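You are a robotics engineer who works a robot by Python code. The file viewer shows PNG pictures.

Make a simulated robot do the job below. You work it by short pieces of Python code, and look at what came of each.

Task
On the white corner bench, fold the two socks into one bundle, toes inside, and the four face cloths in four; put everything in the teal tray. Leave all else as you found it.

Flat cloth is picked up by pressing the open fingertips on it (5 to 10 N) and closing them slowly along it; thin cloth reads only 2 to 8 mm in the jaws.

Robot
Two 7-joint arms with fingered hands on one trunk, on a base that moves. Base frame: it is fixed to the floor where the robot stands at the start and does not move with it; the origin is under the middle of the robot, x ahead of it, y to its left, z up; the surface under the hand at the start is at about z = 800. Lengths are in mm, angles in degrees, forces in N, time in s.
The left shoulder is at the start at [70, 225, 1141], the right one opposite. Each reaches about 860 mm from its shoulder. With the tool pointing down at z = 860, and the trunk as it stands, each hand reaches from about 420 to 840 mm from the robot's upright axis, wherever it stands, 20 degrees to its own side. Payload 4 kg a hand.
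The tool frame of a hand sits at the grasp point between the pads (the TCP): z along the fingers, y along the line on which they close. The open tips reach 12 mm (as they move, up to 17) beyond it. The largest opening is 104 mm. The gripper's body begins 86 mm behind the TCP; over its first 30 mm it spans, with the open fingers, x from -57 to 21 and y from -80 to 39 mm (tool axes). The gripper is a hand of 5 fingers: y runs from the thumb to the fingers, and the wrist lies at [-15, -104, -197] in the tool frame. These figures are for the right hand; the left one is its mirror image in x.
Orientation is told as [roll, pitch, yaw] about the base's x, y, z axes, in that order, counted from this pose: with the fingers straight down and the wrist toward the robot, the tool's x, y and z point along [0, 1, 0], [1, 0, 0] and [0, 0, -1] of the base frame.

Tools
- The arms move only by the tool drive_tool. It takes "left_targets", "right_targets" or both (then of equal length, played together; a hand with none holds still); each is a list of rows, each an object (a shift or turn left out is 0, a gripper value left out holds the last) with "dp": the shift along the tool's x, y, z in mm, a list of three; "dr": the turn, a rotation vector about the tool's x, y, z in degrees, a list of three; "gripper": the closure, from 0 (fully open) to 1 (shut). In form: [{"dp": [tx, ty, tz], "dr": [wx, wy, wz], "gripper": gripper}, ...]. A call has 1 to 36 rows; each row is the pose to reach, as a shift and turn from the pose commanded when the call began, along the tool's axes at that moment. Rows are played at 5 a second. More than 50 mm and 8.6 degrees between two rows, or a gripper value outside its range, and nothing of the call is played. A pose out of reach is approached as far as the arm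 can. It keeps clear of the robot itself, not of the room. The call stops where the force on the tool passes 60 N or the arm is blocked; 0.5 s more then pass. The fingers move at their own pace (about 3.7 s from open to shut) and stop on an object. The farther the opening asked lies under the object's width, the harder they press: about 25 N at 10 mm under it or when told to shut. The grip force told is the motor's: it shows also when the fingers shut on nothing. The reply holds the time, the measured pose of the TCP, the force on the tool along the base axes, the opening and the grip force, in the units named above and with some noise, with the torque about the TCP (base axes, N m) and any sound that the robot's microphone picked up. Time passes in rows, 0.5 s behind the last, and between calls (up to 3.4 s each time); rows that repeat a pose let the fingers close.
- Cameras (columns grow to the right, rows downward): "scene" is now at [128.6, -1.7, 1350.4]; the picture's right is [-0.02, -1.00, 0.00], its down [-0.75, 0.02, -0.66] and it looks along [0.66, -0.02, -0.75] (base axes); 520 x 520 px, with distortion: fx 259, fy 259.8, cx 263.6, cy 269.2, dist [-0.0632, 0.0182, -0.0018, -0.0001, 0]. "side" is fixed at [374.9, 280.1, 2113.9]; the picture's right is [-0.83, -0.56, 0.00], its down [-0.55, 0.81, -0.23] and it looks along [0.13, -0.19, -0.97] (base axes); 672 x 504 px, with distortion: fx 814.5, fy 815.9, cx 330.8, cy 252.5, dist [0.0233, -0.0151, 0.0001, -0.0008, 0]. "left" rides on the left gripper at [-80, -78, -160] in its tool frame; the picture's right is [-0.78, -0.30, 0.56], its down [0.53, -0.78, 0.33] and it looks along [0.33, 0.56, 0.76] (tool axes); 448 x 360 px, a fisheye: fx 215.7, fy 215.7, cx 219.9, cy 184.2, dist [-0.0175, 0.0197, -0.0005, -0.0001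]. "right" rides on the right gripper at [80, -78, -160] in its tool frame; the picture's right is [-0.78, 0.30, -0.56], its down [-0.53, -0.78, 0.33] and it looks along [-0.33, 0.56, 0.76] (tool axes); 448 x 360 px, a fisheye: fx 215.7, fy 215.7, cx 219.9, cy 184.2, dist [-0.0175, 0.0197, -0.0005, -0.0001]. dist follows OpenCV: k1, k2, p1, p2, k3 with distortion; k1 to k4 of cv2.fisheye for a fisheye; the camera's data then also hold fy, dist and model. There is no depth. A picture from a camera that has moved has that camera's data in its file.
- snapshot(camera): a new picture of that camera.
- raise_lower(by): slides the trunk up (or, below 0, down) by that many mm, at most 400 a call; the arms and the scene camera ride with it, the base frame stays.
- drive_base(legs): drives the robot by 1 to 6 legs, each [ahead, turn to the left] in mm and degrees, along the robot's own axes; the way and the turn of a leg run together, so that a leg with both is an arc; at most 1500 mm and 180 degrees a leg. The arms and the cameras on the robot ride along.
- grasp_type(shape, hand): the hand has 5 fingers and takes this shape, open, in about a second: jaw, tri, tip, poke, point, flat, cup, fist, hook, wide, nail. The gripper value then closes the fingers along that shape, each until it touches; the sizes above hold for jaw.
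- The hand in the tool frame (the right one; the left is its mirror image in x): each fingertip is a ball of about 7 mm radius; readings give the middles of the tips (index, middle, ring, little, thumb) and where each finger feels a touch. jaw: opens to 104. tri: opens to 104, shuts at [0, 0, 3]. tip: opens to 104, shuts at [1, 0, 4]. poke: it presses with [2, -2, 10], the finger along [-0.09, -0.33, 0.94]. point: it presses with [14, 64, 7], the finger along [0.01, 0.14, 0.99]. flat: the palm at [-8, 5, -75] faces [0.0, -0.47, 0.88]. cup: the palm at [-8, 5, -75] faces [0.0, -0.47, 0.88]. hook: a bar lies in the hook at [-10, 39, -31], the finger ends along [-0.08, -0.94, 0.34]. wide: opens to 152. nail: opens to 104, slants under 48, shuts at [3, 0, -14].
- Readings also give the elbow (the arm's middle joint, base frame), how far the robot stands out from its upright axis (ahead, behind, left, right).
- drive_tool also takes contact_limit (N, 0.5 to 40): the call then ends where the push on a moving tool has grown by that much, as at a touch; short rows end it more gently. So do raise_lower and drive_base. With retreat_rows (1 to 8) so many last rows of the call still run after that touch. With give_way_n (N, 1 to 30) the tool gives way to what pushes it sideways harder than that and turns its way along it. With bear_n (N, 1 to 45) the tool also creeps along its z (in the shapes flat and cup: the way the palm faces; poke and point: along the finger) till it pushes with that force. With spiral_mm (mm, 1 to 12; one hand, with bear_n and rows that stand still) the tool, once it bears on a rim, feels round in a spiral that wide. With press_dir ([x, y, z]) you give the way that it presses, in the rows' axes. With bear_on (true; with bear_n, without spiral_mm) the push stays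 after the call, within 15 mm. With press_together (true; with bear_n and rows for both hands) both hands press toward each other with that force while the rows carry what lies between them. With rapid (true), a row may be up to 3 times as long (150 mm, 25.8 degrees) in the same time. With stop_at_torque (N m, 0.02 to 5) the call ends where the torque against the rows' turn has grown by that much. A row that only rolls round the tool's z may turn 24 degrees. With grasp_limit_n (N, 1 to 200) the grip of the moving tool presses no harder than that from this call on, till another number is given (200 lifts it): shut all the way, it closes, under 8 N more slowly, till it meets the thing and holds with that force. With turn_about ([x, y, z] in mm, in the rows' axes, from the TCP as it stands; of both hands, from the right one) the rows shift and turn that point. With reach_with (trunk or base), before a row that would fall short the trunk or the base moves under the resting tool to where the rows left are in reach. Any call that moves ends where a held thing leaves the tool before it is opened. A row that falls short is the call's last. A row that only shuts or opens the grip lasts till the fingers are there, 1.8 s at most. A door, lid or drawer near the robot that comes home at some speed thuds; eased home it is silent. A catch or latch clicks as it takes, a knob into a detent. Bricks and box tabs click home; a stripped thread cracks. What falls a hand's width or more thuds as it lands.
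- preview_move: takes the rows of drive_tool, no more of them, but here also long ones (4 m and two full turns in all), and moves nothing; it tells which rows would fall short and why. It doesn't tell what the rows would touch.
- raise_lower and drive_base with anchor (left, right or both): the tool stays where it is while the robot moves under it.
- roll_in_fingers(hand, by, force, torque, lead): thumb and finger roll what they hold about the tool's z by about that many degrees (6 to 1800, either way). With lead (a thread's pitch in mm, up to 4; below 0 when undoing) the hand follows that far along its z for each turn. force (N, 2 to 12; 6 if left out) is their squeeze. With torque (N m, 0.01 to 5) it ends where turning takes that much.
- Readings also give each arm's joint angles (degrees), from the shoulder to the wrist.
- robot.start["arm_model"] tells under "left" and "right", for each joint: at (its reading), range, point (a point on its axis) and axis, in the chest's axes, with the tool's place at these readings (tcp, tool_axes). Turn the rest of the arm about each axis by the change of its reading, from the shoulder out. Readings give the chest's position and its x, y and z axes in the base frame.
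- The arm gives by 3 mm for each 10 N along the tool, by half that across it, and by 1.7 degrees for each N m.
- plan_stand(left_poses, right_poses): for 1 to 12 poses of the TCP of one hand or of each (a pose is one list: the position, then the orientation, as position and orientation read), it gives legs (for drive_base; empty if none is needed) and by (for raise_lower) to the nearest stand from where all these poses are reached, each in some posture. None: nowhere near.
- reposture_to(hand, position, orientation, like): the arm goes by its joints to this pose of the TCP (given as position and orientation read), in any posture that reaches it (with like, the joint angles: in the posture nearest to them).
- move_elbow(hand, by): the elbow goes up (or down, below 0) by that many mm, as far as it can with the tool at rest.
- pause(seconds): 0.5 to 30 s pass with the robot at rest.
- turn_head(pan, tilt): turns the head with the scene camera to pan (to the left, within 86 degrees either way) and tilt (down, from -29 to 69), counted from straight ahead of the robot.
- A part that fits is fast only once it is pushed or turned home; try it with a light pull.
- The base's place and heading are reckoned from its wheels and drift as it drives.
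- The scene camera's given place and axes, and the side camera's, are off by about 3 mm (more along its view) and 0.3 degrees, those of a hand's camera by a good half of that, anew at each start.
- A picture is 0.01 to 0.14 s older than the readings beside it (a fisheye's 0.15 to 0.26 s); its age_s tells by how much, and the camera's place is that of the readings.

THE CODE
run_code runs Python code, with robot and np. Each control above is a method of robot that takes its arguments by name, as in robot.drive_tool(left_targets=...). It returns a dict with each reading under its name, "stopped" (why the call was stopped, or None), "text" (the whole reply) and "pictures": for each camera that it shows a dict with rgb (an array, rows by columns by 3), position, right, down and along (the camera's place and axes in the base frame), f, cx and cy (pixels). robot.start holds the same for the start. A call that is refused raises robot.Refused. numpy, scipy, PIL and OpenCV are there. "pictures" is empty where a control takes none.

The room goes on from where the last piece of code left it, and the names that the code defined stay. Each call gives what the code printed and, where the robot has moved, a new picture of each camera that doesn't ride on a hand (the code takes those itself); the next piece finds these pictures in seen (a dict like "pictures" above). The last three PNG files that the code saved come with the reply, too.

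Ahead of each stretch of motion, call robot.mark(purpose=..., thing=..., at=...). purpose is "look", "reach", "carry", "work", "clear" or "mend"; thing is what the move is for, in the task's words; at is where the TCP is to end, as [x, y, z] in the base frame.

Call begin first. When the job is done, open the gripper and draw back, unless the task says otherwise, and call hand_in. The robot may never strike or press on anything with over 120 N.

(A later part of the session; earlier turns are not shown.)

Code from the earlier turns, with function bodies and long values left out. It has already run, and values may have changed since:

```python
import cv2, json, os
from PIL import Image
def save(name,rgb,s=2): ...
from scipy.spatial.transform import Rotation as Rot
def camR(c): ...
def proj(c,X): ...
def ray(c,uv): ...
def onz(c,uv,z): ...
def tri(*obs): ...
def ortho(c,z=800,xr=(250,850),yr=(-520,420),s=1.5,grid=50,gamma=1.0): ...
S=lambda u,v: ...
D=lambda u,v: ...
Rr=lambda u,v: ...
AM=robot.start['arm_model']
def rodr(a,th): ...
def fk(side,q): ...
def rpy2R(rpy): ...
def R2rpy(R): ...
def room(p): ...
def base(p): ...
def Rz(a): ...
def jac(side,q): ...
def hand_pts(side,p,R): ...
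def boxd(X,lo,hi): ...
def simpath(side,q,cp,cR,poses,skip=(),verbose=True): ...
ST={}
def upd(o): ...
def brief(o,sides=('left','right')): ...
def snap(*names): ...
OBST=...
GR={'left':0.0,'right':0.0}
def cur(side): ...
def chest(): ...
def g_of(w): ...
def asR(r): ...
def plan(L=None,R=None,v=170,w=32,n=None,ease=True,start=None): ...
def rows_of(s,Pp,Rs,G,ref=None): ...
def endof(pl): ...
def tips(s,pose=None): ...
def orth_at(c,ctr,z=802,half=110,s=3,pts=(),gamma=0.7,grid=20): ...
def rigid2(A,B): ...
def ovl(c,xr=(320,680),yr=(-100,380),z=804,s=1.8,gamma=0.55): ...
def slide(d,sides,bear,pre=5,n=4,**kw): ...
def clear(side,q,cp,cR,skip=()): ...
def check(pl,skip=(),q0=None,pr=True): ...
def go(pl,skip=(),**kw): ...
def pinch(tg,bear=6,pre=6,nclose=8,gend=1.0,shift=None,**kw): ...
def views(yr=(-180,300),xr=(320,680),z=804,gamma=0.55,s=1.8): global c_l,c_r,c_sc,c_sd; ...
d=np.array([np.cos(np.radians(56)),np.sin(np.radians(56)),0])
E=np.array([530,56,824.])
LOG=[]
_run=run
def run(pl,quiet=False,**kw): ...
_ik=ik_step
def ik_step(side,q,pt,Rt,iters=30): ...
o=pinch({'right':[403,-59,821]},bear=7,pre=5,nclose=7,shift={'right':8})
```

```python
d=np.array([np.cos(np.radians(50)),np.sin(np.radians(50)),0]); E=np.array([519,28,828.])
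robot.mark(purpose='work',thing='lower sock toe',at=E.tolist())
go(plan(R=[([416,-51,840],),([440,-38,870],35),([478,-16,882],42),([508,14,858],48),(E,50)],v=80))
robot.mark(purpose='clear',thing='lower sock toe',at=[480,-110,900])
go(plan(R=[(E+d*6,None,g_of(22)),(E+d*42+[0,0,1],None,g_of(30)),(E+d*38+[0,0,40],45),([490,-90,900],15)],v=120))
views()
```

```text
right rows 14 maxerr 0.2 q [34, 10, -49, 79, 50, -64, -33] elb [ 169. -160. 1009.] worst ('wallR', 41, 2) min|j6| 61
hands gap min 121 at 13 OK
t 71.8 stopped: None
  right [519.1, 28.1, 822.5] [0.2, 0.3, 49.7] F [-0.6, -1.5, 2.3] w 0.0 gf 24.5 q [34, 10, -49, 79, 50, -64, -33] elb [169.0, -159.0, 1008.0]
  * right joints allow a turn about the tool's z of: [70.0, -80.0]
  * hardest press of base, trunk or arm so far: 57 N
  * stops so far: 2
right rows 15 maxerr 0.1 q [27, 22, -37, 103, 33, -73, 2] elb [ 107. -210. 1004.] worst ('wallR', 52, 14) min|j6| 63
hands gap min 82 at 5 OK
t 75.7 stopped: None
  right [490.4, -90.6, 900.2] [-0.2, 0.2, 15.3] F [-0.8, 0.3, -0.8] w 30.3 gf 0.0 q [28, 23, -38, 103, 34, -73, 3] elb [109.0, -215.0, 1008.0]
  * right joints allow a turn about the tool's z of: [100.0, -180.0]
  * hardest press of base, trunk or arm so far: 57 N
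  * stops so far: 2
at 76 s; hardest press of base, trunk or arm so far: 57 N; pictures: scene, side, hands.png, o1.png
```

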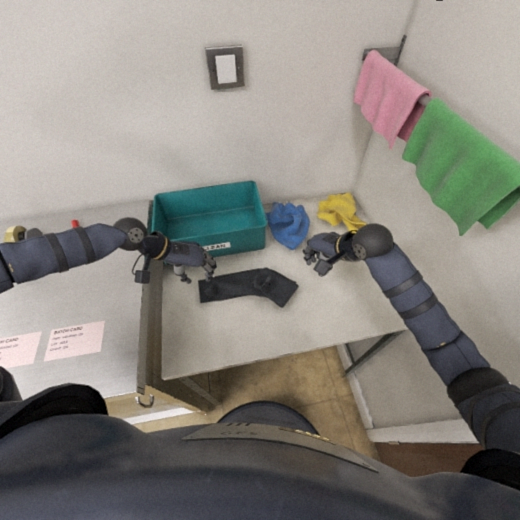

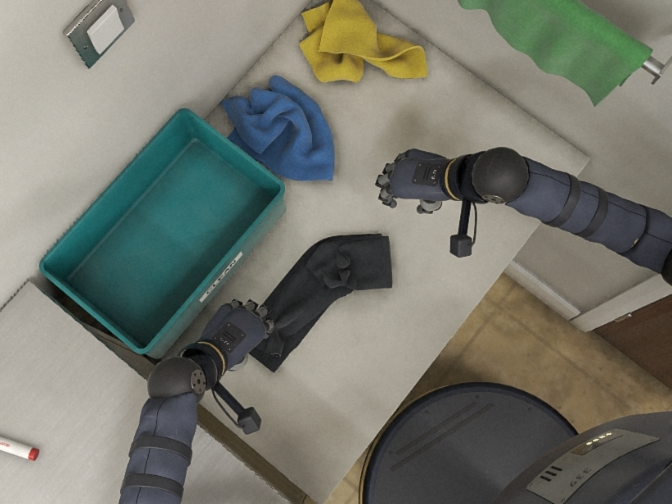

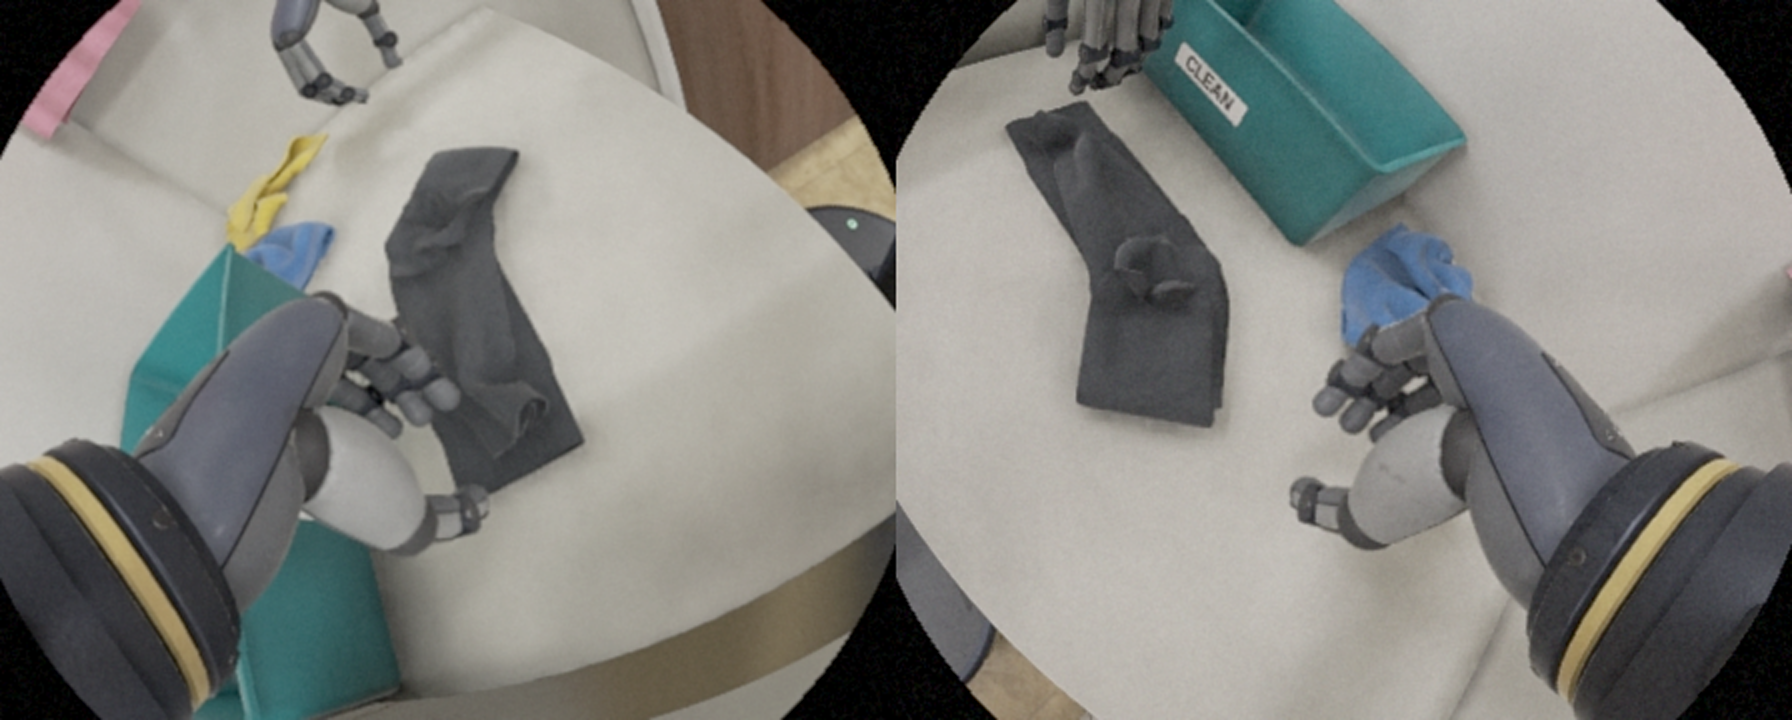

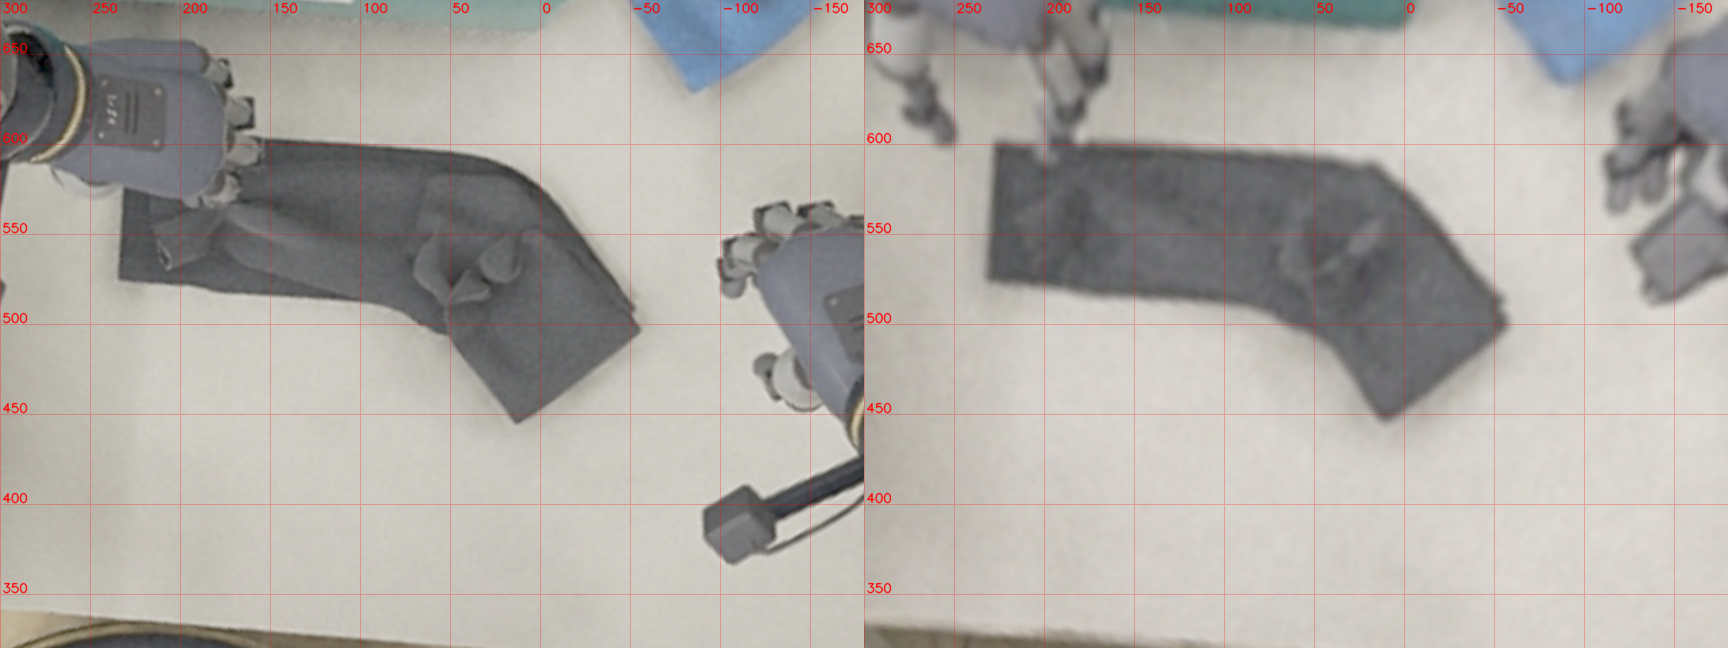

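```python
def tilt(yaw,tx=0,ty=0): return rpy2R([0,0,yaw])@Rot.from_rotvec([tx,ty,0],degrees=True).as_matrix()
robot.mark(purpose='reach',thing='sock cuffs',at=[558,198,815])
go(plan(L=[([557,198,836],tilt(-92,-5),g_of(41))]))
o=pinch({'left':[557,198,828]},bear=8,pre=7,nclose=8,shift={'left':12})
print(o['left_fingertips'])
robot.mark(purpose='work',thing='sock cuffs',at=[532,18,840])
go(plan(L=[([557,183,842],),([557,160,878],tilt(-95,0))],v=70))
views()
```

```text
left rows 3 maxerr 0.1 q [51, 60, -83, 96, 103, -32, -53] elb [ 436.  561. 1159.] worst ('trayF', 51, 0) min|j6| 32
hands gap min 231 at 2 OK
t 76.7 stopped: None
  left [556.4, 198.1, 835.6] [-0.1, -5.1, -92.0] F [0.4, 0.4, 0.7] w 41.1 gf 0.1 q [50, 60, -82, 96, 103, -33, -54] elb [435.0, 561.0, 1158.0]
  * left joints allow a turn about the tool's z of: [150.0, -10.0]
  * hardest press of base, trunk or arm so far: 57 N
  * stops so far: 2
t 81.6 stopped: None
  left [557.7, 183.5, 813.4] [0.0, -5.6, -91.9] F [1.0, 2.0, 9.2] w 7.4 gf 25.1 q [48, 56, -82, 92, 103, -31, -56] elb [439.0, 545.0, 1141.0]
  * left joints allow a turn about the tool's z of: [150.0, -10.0]
  * hardest press of base, trunk or arm so far: 57 N
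  * stops so far: 2
[[-7.4, 13.7, 3.9], [11.3, 10.1, 2.7], [27.7, 7.2, -0.4], [41.7, 9.3, -11.9], [-2.9, -5.0, -0.1]]
left rows 7 maxerr 0.2 q [59, 55, -84, 99, 92, -41, -39] elb [ 460.  532. 1171.] worst ('trayF', 57, 0) min|j6| 31
hands gap min 183 at 6 OK
t 83.5 stopped: None
  left [556.6, 159.8, 873.6] [0.0, 0.4, -95.0] F [0.3, 1.1, -1.2] w 1.9 gf 24.7 q [58, 55, -84, 98, 91, -42, -38] elb [460.0, 531.0, 1167.0]
  * left joints allow a turn about the tool's z of: [160.0, -180.0]
  * hardest press of base, trunk or arm so far: 57 N
  * stops so far: 2
at 84 s; hardest press of base, trunk or arm so far: 57 N; pictures: scene, side, hands.png, o1.png
```

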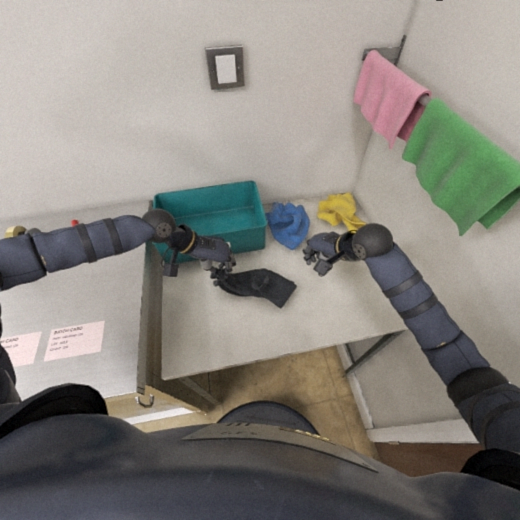

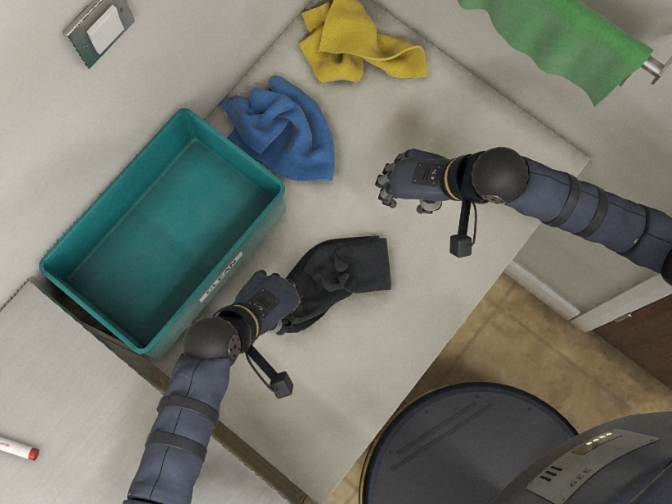

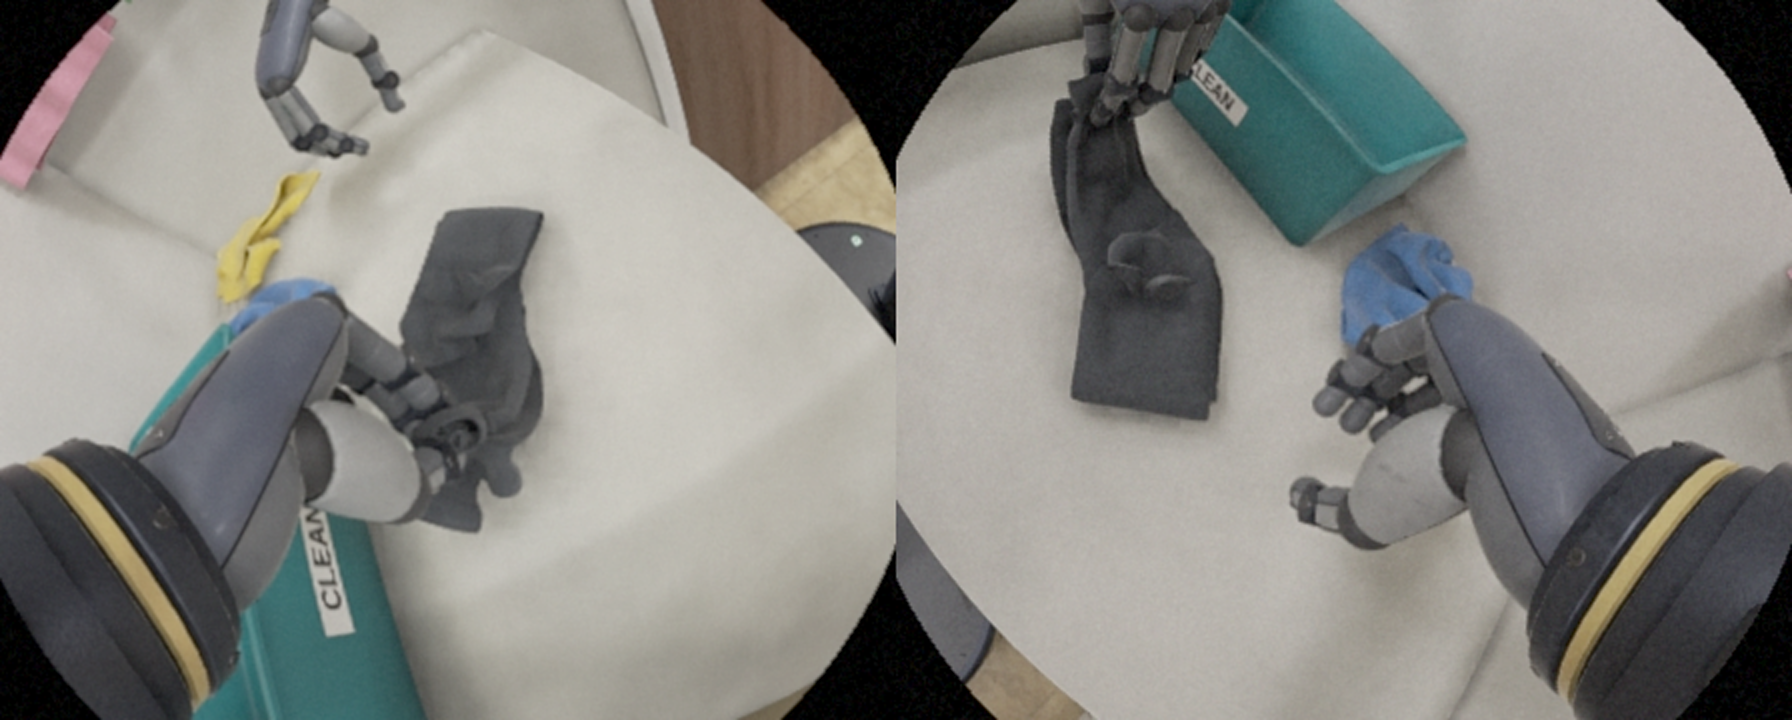

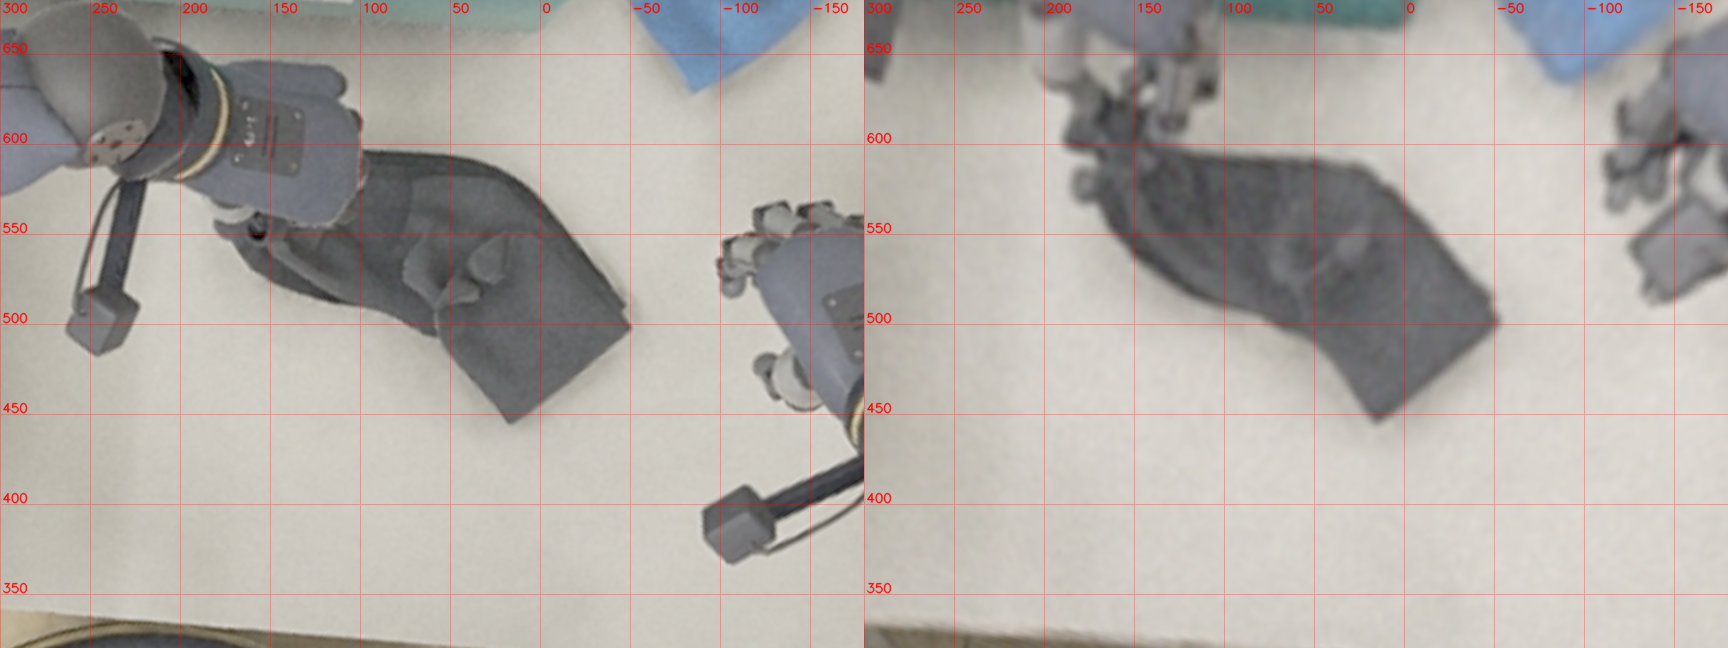

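```python
E=np.array([533,16,836.])
pl=plan(L=[([555,120,897],-100),([548,70,895],-105),([538,32,866],-109),(E,-110)],R=[([486,-130,910],8),([480,-175,920],0),([478,-195,925],-3),([478,-200,926],-4)],v=80)
go(pl)
views()
```

```text
left rows 13 maxerr 0.2 q [59, 29, -85, 77, 94, -47, -50] elb [ 487.  391. 1122.] worst ('trayF', 60, 0) min|j6| 43
right rows 13 maxerr 0.2 q [27, 29, -28, 104, 32, -76, 13] elb [  82. -245. 1020.] worst ('green', -7, 11) min|j6| 73
hands gap min 158 at 12 NOT OK
Traceback (most recent call last):
  File "code27", line 4, in <module>
    go(pl)
    ~~^^^^
  File "code19", line 37, in go
    if not r['ok']: raise RuntimeError('clearance check failed; nothing moved')
                    ^^^^^^^^^^^^^^^^^^^^^^^^^^^^^^^^^^^^^^^^^^^^^^^^^^^^^^^^^^^
RuntimeError: clearance check failed; nothing moved
at 84 s; hardest press of base, trunk or arm so far: 57 N; pictures: none, as the robot has not moved
```

```python
pl=plan(L=[([555,120,897],-100),([548,70,895],-105),([538,32,866],-109),(E,-110)],R=[([478,-115,895],8),([468,-140,890],0),([462,-155,886],-4),([460,-160,885],-5)],v=80)
go(pl)
views()
```

```text
left rows 13 maxerr 0.2 q [59, 29, -85, 77, 94, -47, -50] elb [ 487.  391. 1122.] worst ('trayF', 60, 0) min|j6| 43
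right rows 13 maxerr 0.1 q [20, 27, -31, 107, 24, -73, 18] elb [  61. -222.  999.] worst ('wallR', 36, 10) min|j6| 73
hands gap min 121 at 12 OK
t 86.5 stopped: None
  left [532.9, 16.3, 835.7] [-0.2, 0.2, -109.7] F [-0.2, 0.6, 0.2] w 1.9 gf 24.7 q [60, 29, -86, 77, 94, -47, -49] elb [488.0, 390.0, 1124.0]
  right [459.9, -159.8, 884.3] [0.1, -0.1, -5.2] F [-0.3, -1.5, 0.7] w 30.3 gf 0.1 q [20, 27, -31, 107, 24, -73, 18] elb [60.0, -221.0, 998.0]
  * left joints allow a turn about the tool's z of: [120.0, -220.0]
  * right joints allow a turn about the tool's z of: [90.0, -200.0]
  * hardest press of base, trunk or arm so far: 57 N
  * stops so far: 2
at 86 s; hardest press of base, trunk or arm so far: 57 N; pictures: scene, side, hands.png, o1.png
```

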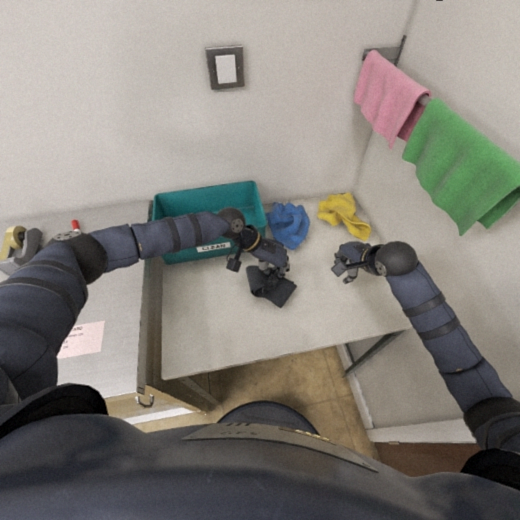

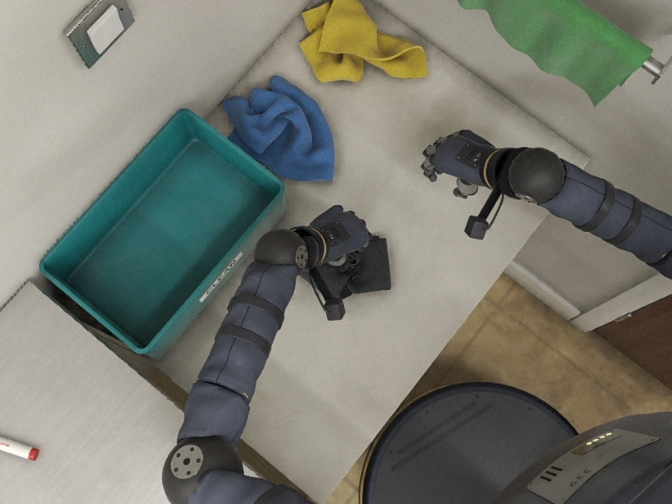

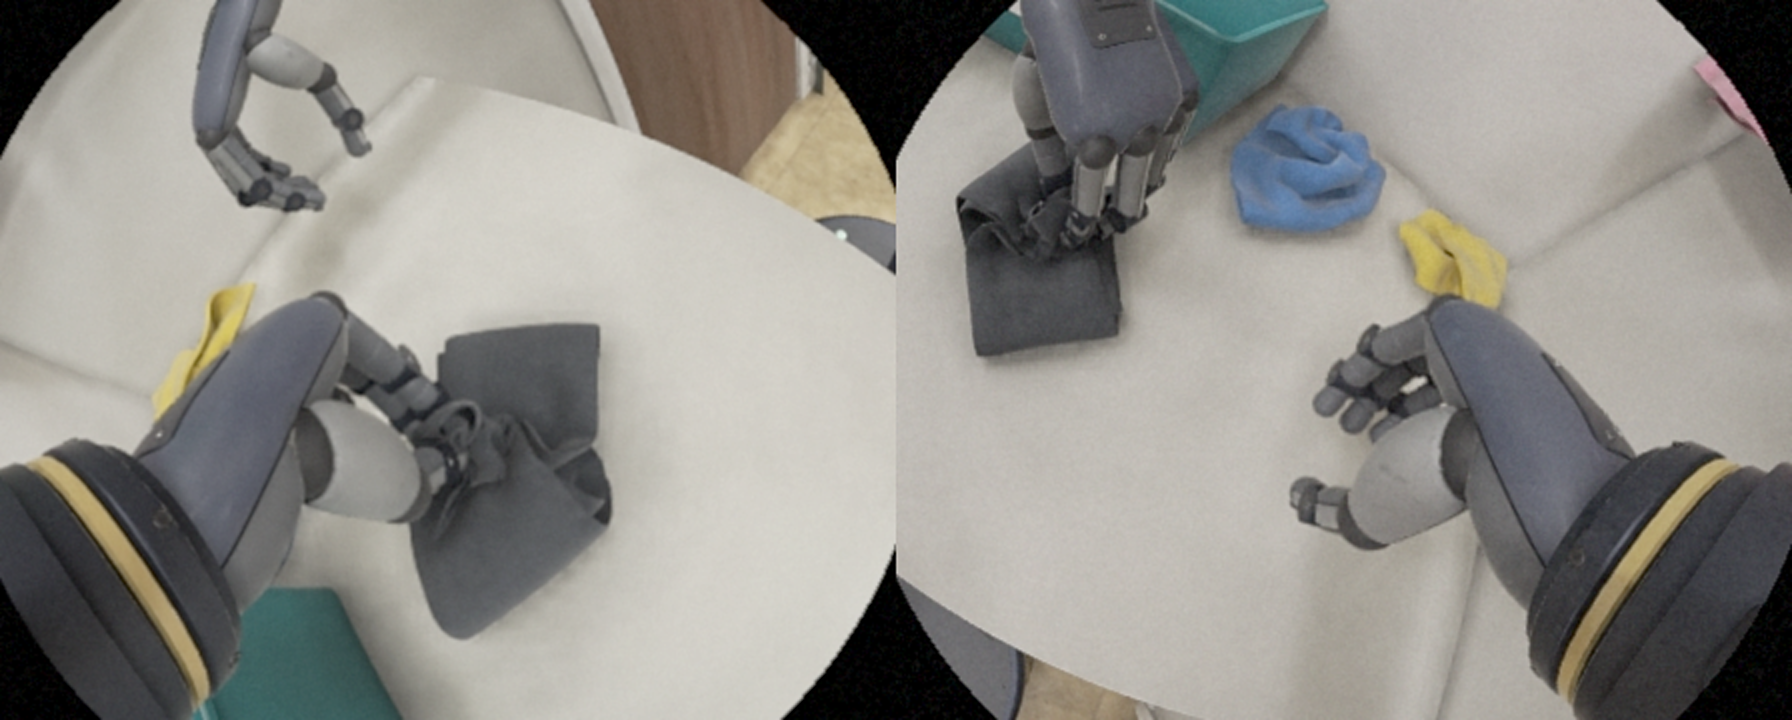

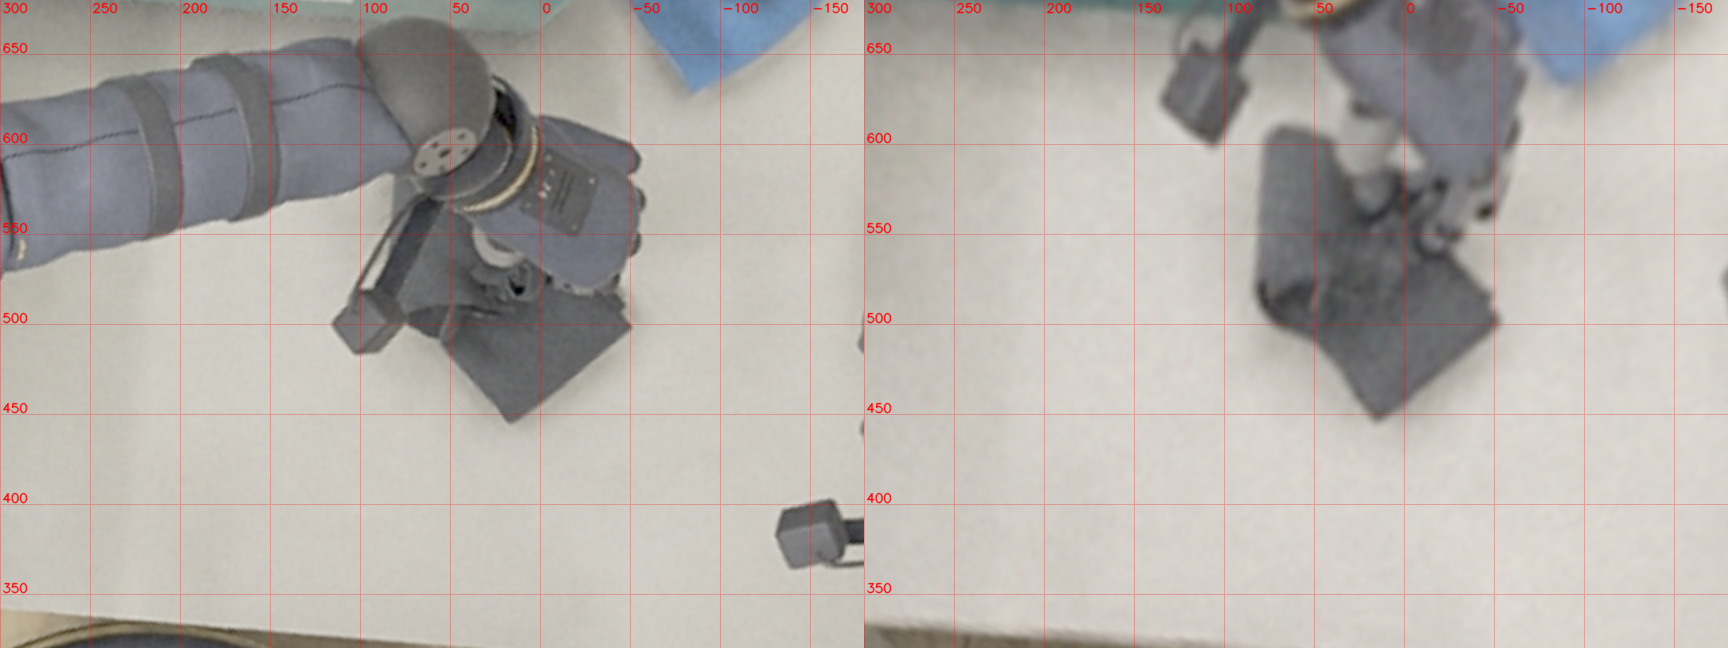

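```python
d=np.array([np.cos(np.radians(-120)),np.sin(np.radians(-120)),0]); E=np.array([531,13,832.])
robot.mark(purpose='clear',thing='sock cuffs',at=[520,60,900])
go(plan(L=[(E+d*7,-112,g_of(24)),(E+d*35+[0,0,-3],-114,g_of(36)),(E+d*62+[0,0,-3],-114,g_of(40)),(E+d*60+[0,0,40],-105,g_of(50)),([520,70,910],-70,g_of(60))],v=90))
views(yr=(-120,160),xr=(410,640),s=3,z=812)
```

```text
left rows 18 maxerr 0.1 q [63, 45, -87, 111, 49, -48, 28] elb [ 484.  479. 1161.] worst ('trayF', 70, 0) min|j6| 43
hands gap min 55 at 9 OK
t 90.5 stopped: None
  left [520.4, 70.3, 909.9] [-0.2, -0.4, -70.5] F [0.3, -1.0, -0.7] w 58.1 gf 0.1 q [61, 46, -85, 111, 50, -48, 27] elb [481.0, 481.0, 1157.0]
  * left joints allow a turn about the tool's z of: [190.0, -140.0]
  * hardest press of base, trunk or arm so far: 57 N
  * stops so far: 2
at 90 s; hardest press of base, trunk or arm so far: 57 N; pictures: scene, side, hands.png, o1.png
```

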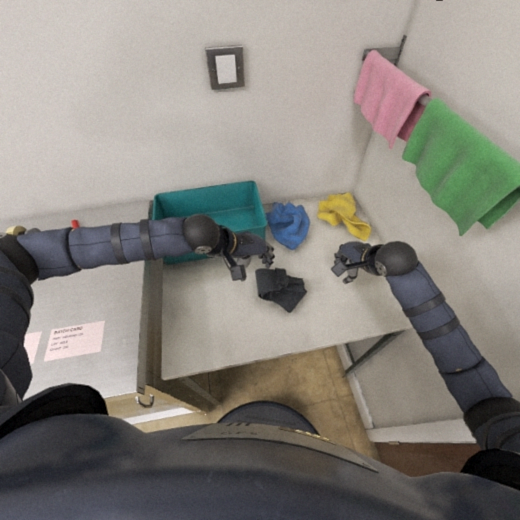

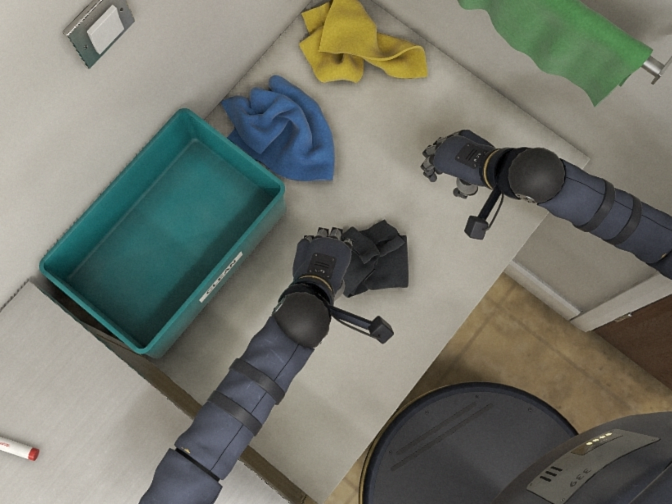

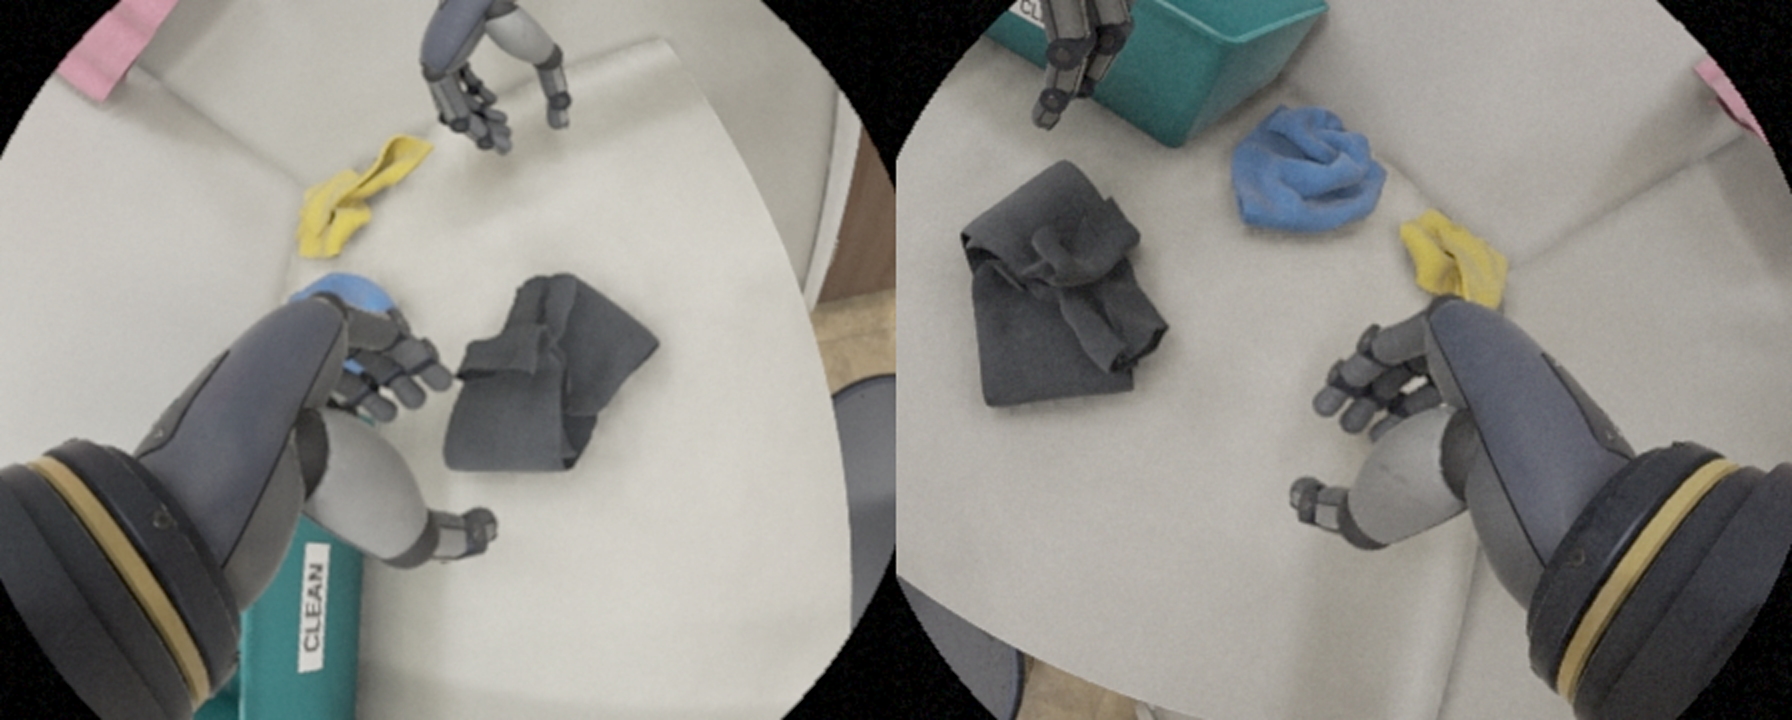

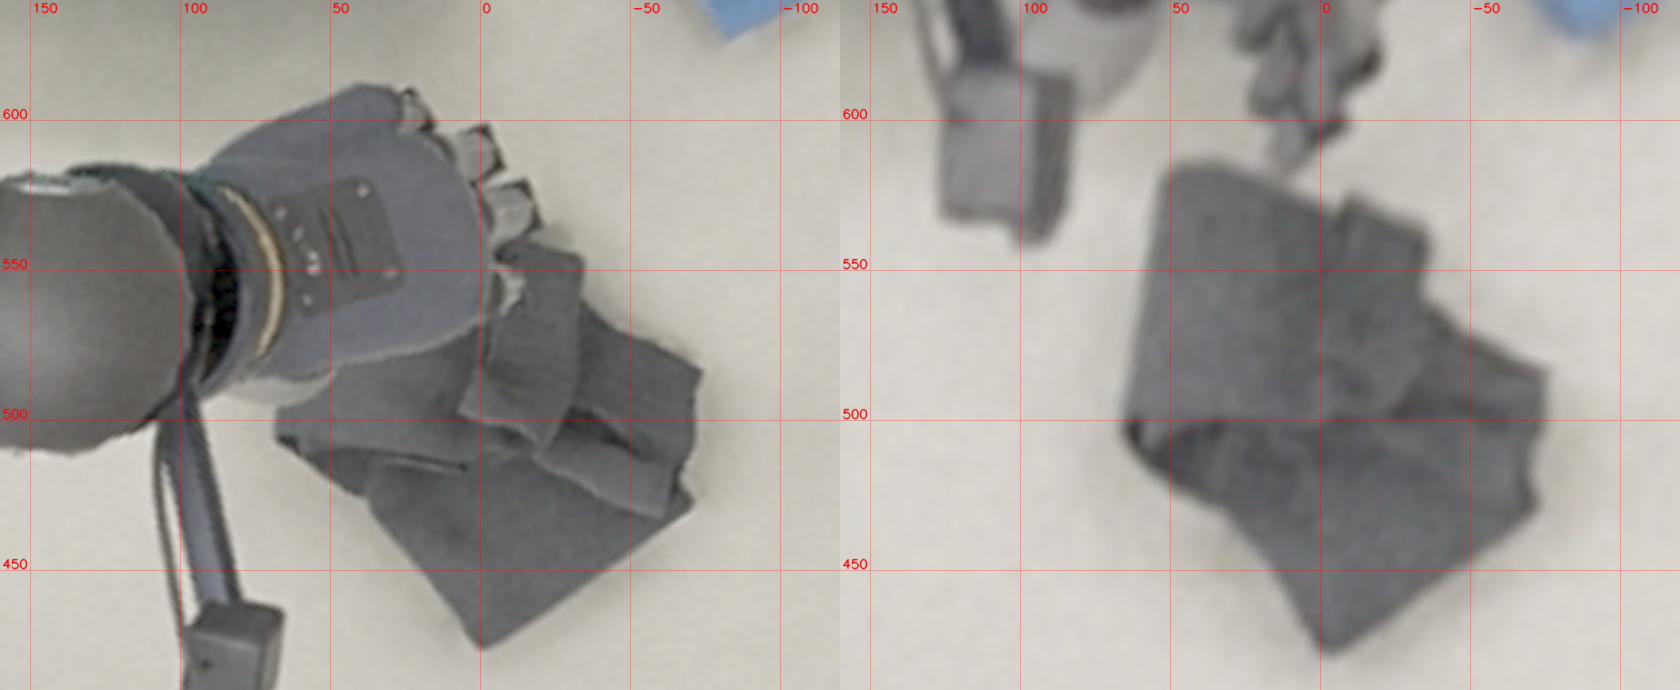

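```python
print(ST['clock'], GR)
def crop(c,X,half=60,s=7,gamma=0.6,pts=()):
    u,v=proj(c,np.array(X,float)); u0,v0=int(round(u-half)),int(round(v-half))
    M=np.array([[s,0,-u0*s+(s-1)/2],[0,s,-v0*s+(s-1)/2]],float)
    im=cv2.warpAffine(c['rgb'],M,(int(2*half*s),int(2*half*s)),flags=cv2.INTER_CUBIC)
    im=(255*(im/255.)**gamma).astype(np.uint8)
    for p in pts:
        a=proj(c,np.array(p,float)); cv2.circle(im,(int((a[0]-u0)*s+(s-1)/2),int((a[1]-v0)*s+(s-1)/2)),5,(255,0,0),2)
    for k in range((u0//10+1)*10,u0+2*half,10):
        x=int((k-u0)*s+(s-1)/2); cv2.line(im,(x,0),(x,6),(255,0,0),1)
        if k%20==0: cv2.putText(im,str(k),(x-12,18),0,0.42,(255,0,0),1,cv2.LINE_AA)
    for k in range((v0//10+1)*10,v0+2*half,10):
        y=int((k-v0)*s+(s-1)/2); cv2.line(im,(0,y),(6,y),(255,0,0),1)
        if k%20==0: cv2.putText(im,str(k),(8,y+4),0,0.42,(255,0,0),1,cv2.LINE_AA)
    return im
def avg(name,n=4):
    cs=[snap(name)[0] for _ in range(n)]; c=dict(cs[-1]); c['rgb']=np.mean([x['rgb'] for x in cs],0).astype(np.uint8); return c
c_l,c_r,c_sd=avg('left'),avg('right'),avg('side')
Image.fromarray(np.hstack([crop(c,[510,0,812],half=70,s=6,gamma=0.5) for c in (c_l,c_r)])).save('a.png')
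Image.fromarray(np.hstack([ortho(c_sd,z=z,xr=(620,920),yr=(-60,360),s=2) for z in (914,803)])).save('o1.png')
```

```text
90.5 {'left': 0.42307692307692313, 'right': 0.7115384615384616}
at 90 s; hardest press of base, trunk or arm so far: 57 N; pictures: a.png, o1.png
```

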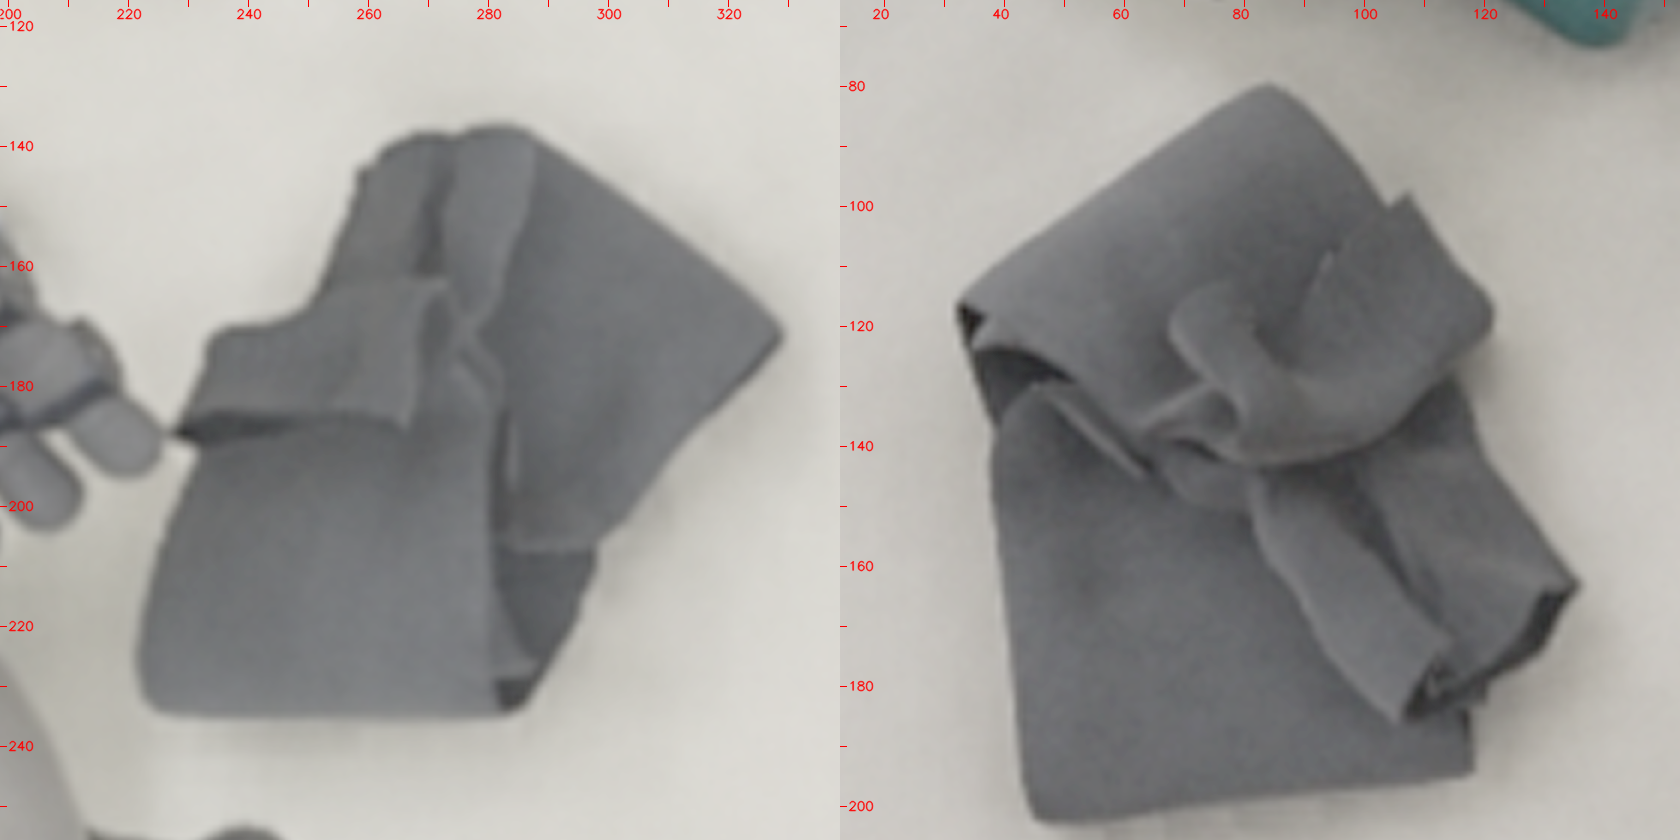

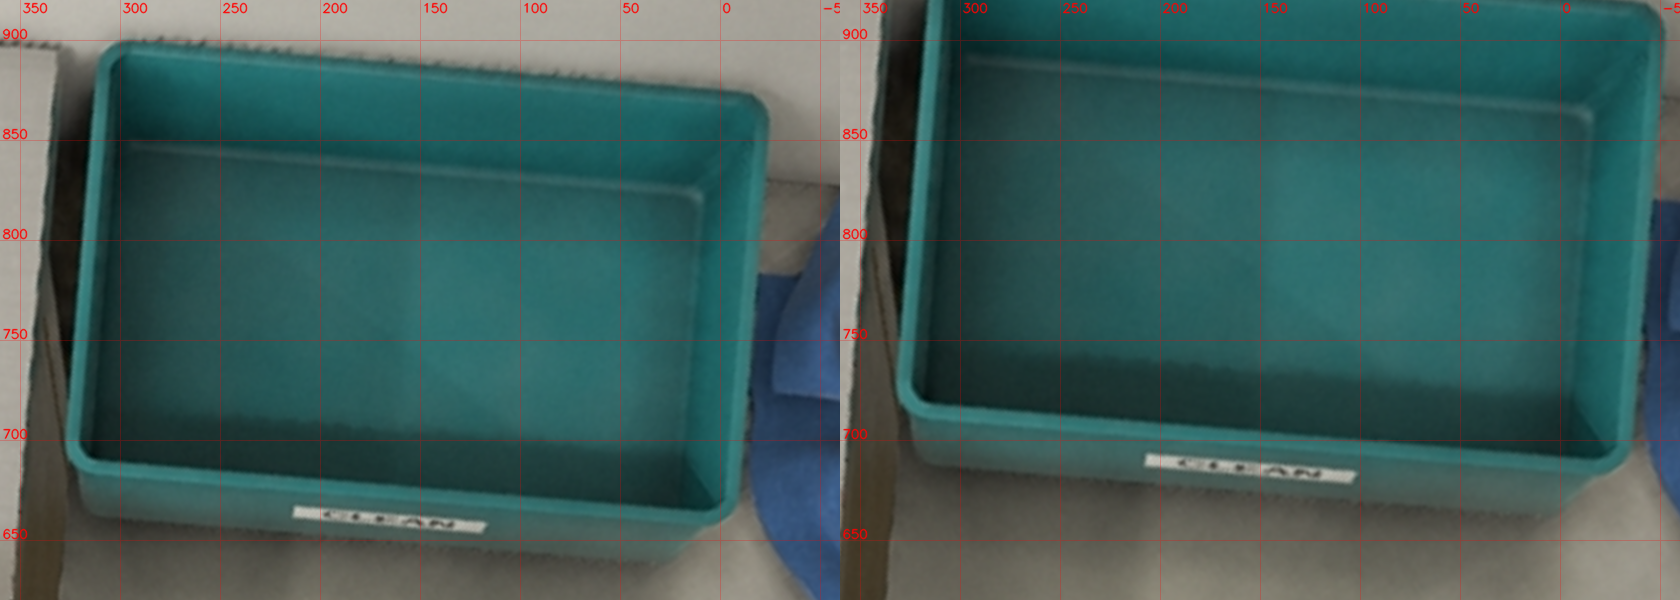

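```python
OBST.update({'trayF':([657,46,800],[665,382,915]),'trayR':([657,46,800],[872,53,915]),'trayL':([657,375,800],[872,382,915]),'trayB':([865,46,800],[872,382,915]),'wallB':([873,-2000,0],[2000,2000,3000])})
robot.mark(purpose='reach',thing='sock bundle',at=[511,0,822])
go(plan(L=[([513,12,875],tilt(-48,-3),g_of(76)),([511,1,848],tilt(-42,-4),g_of(77))],v=110))
o=pinch({'left':[511,1,836]},bear=8,pre=7,nclose=13)
print(o['left_fingertips'])
p,R=cur('left')
robot.mark(purpose='carry',thing='sock bundle',at=[760,72,826])
go(plan(L=[(p+[0,0,55],)],v=60))
views(yr=(-120,160),xr=(410,640),s=3,z=830)
```

```text
left rows 7 maxerr 0.1 q [48, 28, -82, 102, 15, -64, 65] elb [ 455.  399. 1073.] worst ('trayF', 81, 1) min|j6| 49
hands gap min 30 at 6 OK
t 92.4 stopped: None
  left [510.7, 1.4, 847.8] [0.3, -4.1, -41.9] F [0.8, 0.5, 0.0] w 74.7 gf 0.1 q [48, 28, -82, 102, 14, -65, 65] elb [454.0, 399.0, 1073.0]
  * left joints allow a turn about the tool's z of: [50.0, -80.0]
  * hardest press of base, trunk or arm so far: 57 N
  * stops so far: 2
t 99.2 stopped: None
  left [512.2, -1.2, 813.0] [0.3, -4.3, -42.1] F [-0.4, -0.3, 8.4] w 18.5 gf 24.8 q [45, 26, -82, 96, 11, -60, 65] elb [443.0, 394.0, 1058.0]
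  * left_mean force: [0.19, 0.62, 6.27]
  * right_mean force: [-0.71, -1.47, 0.63]
  * left joints allow a turn about the tool's z of: [50.0, -110.0]
  * hardest press of base, trunk or arm so far: 57 N
  * stops so far: 2
[[-6.5, 16.7, 3.0], [11.3, 18.9, 3.6], [27.9, 16.4, 0.7], [43.0, 14.1, -12.1], [-0.9, -8.9, 1.6]]
left rows 7 maxerr 0.2 q [49, 28, -80, 104, 16, -67, 63] elb [ 457.  398. 1078.] worst ('counter', 72, 0) min|j6| 60
hands gap min 20 at 6 OK
t 101.1 stopped: None
  left [512.9, -0.5, 863.8] [0.3, -4.1, -42.0] F [-0.2, 0.8, -2.5] w 15.2 gf 25.2 q [48, 28, -79, 103, 16, -67, 63] elb [455.0, 398.0, 1074.0]
  * left joints allow a turn about the tool's z of: [210.0, -120.0]
  * hardest press of base, trunk or arm so far: 57 N
  * stops so far: 2
at 101 s; hardest press of base, trunk or arm so far: 57 N; pictures: scene, side, hands.png, o1.png
```

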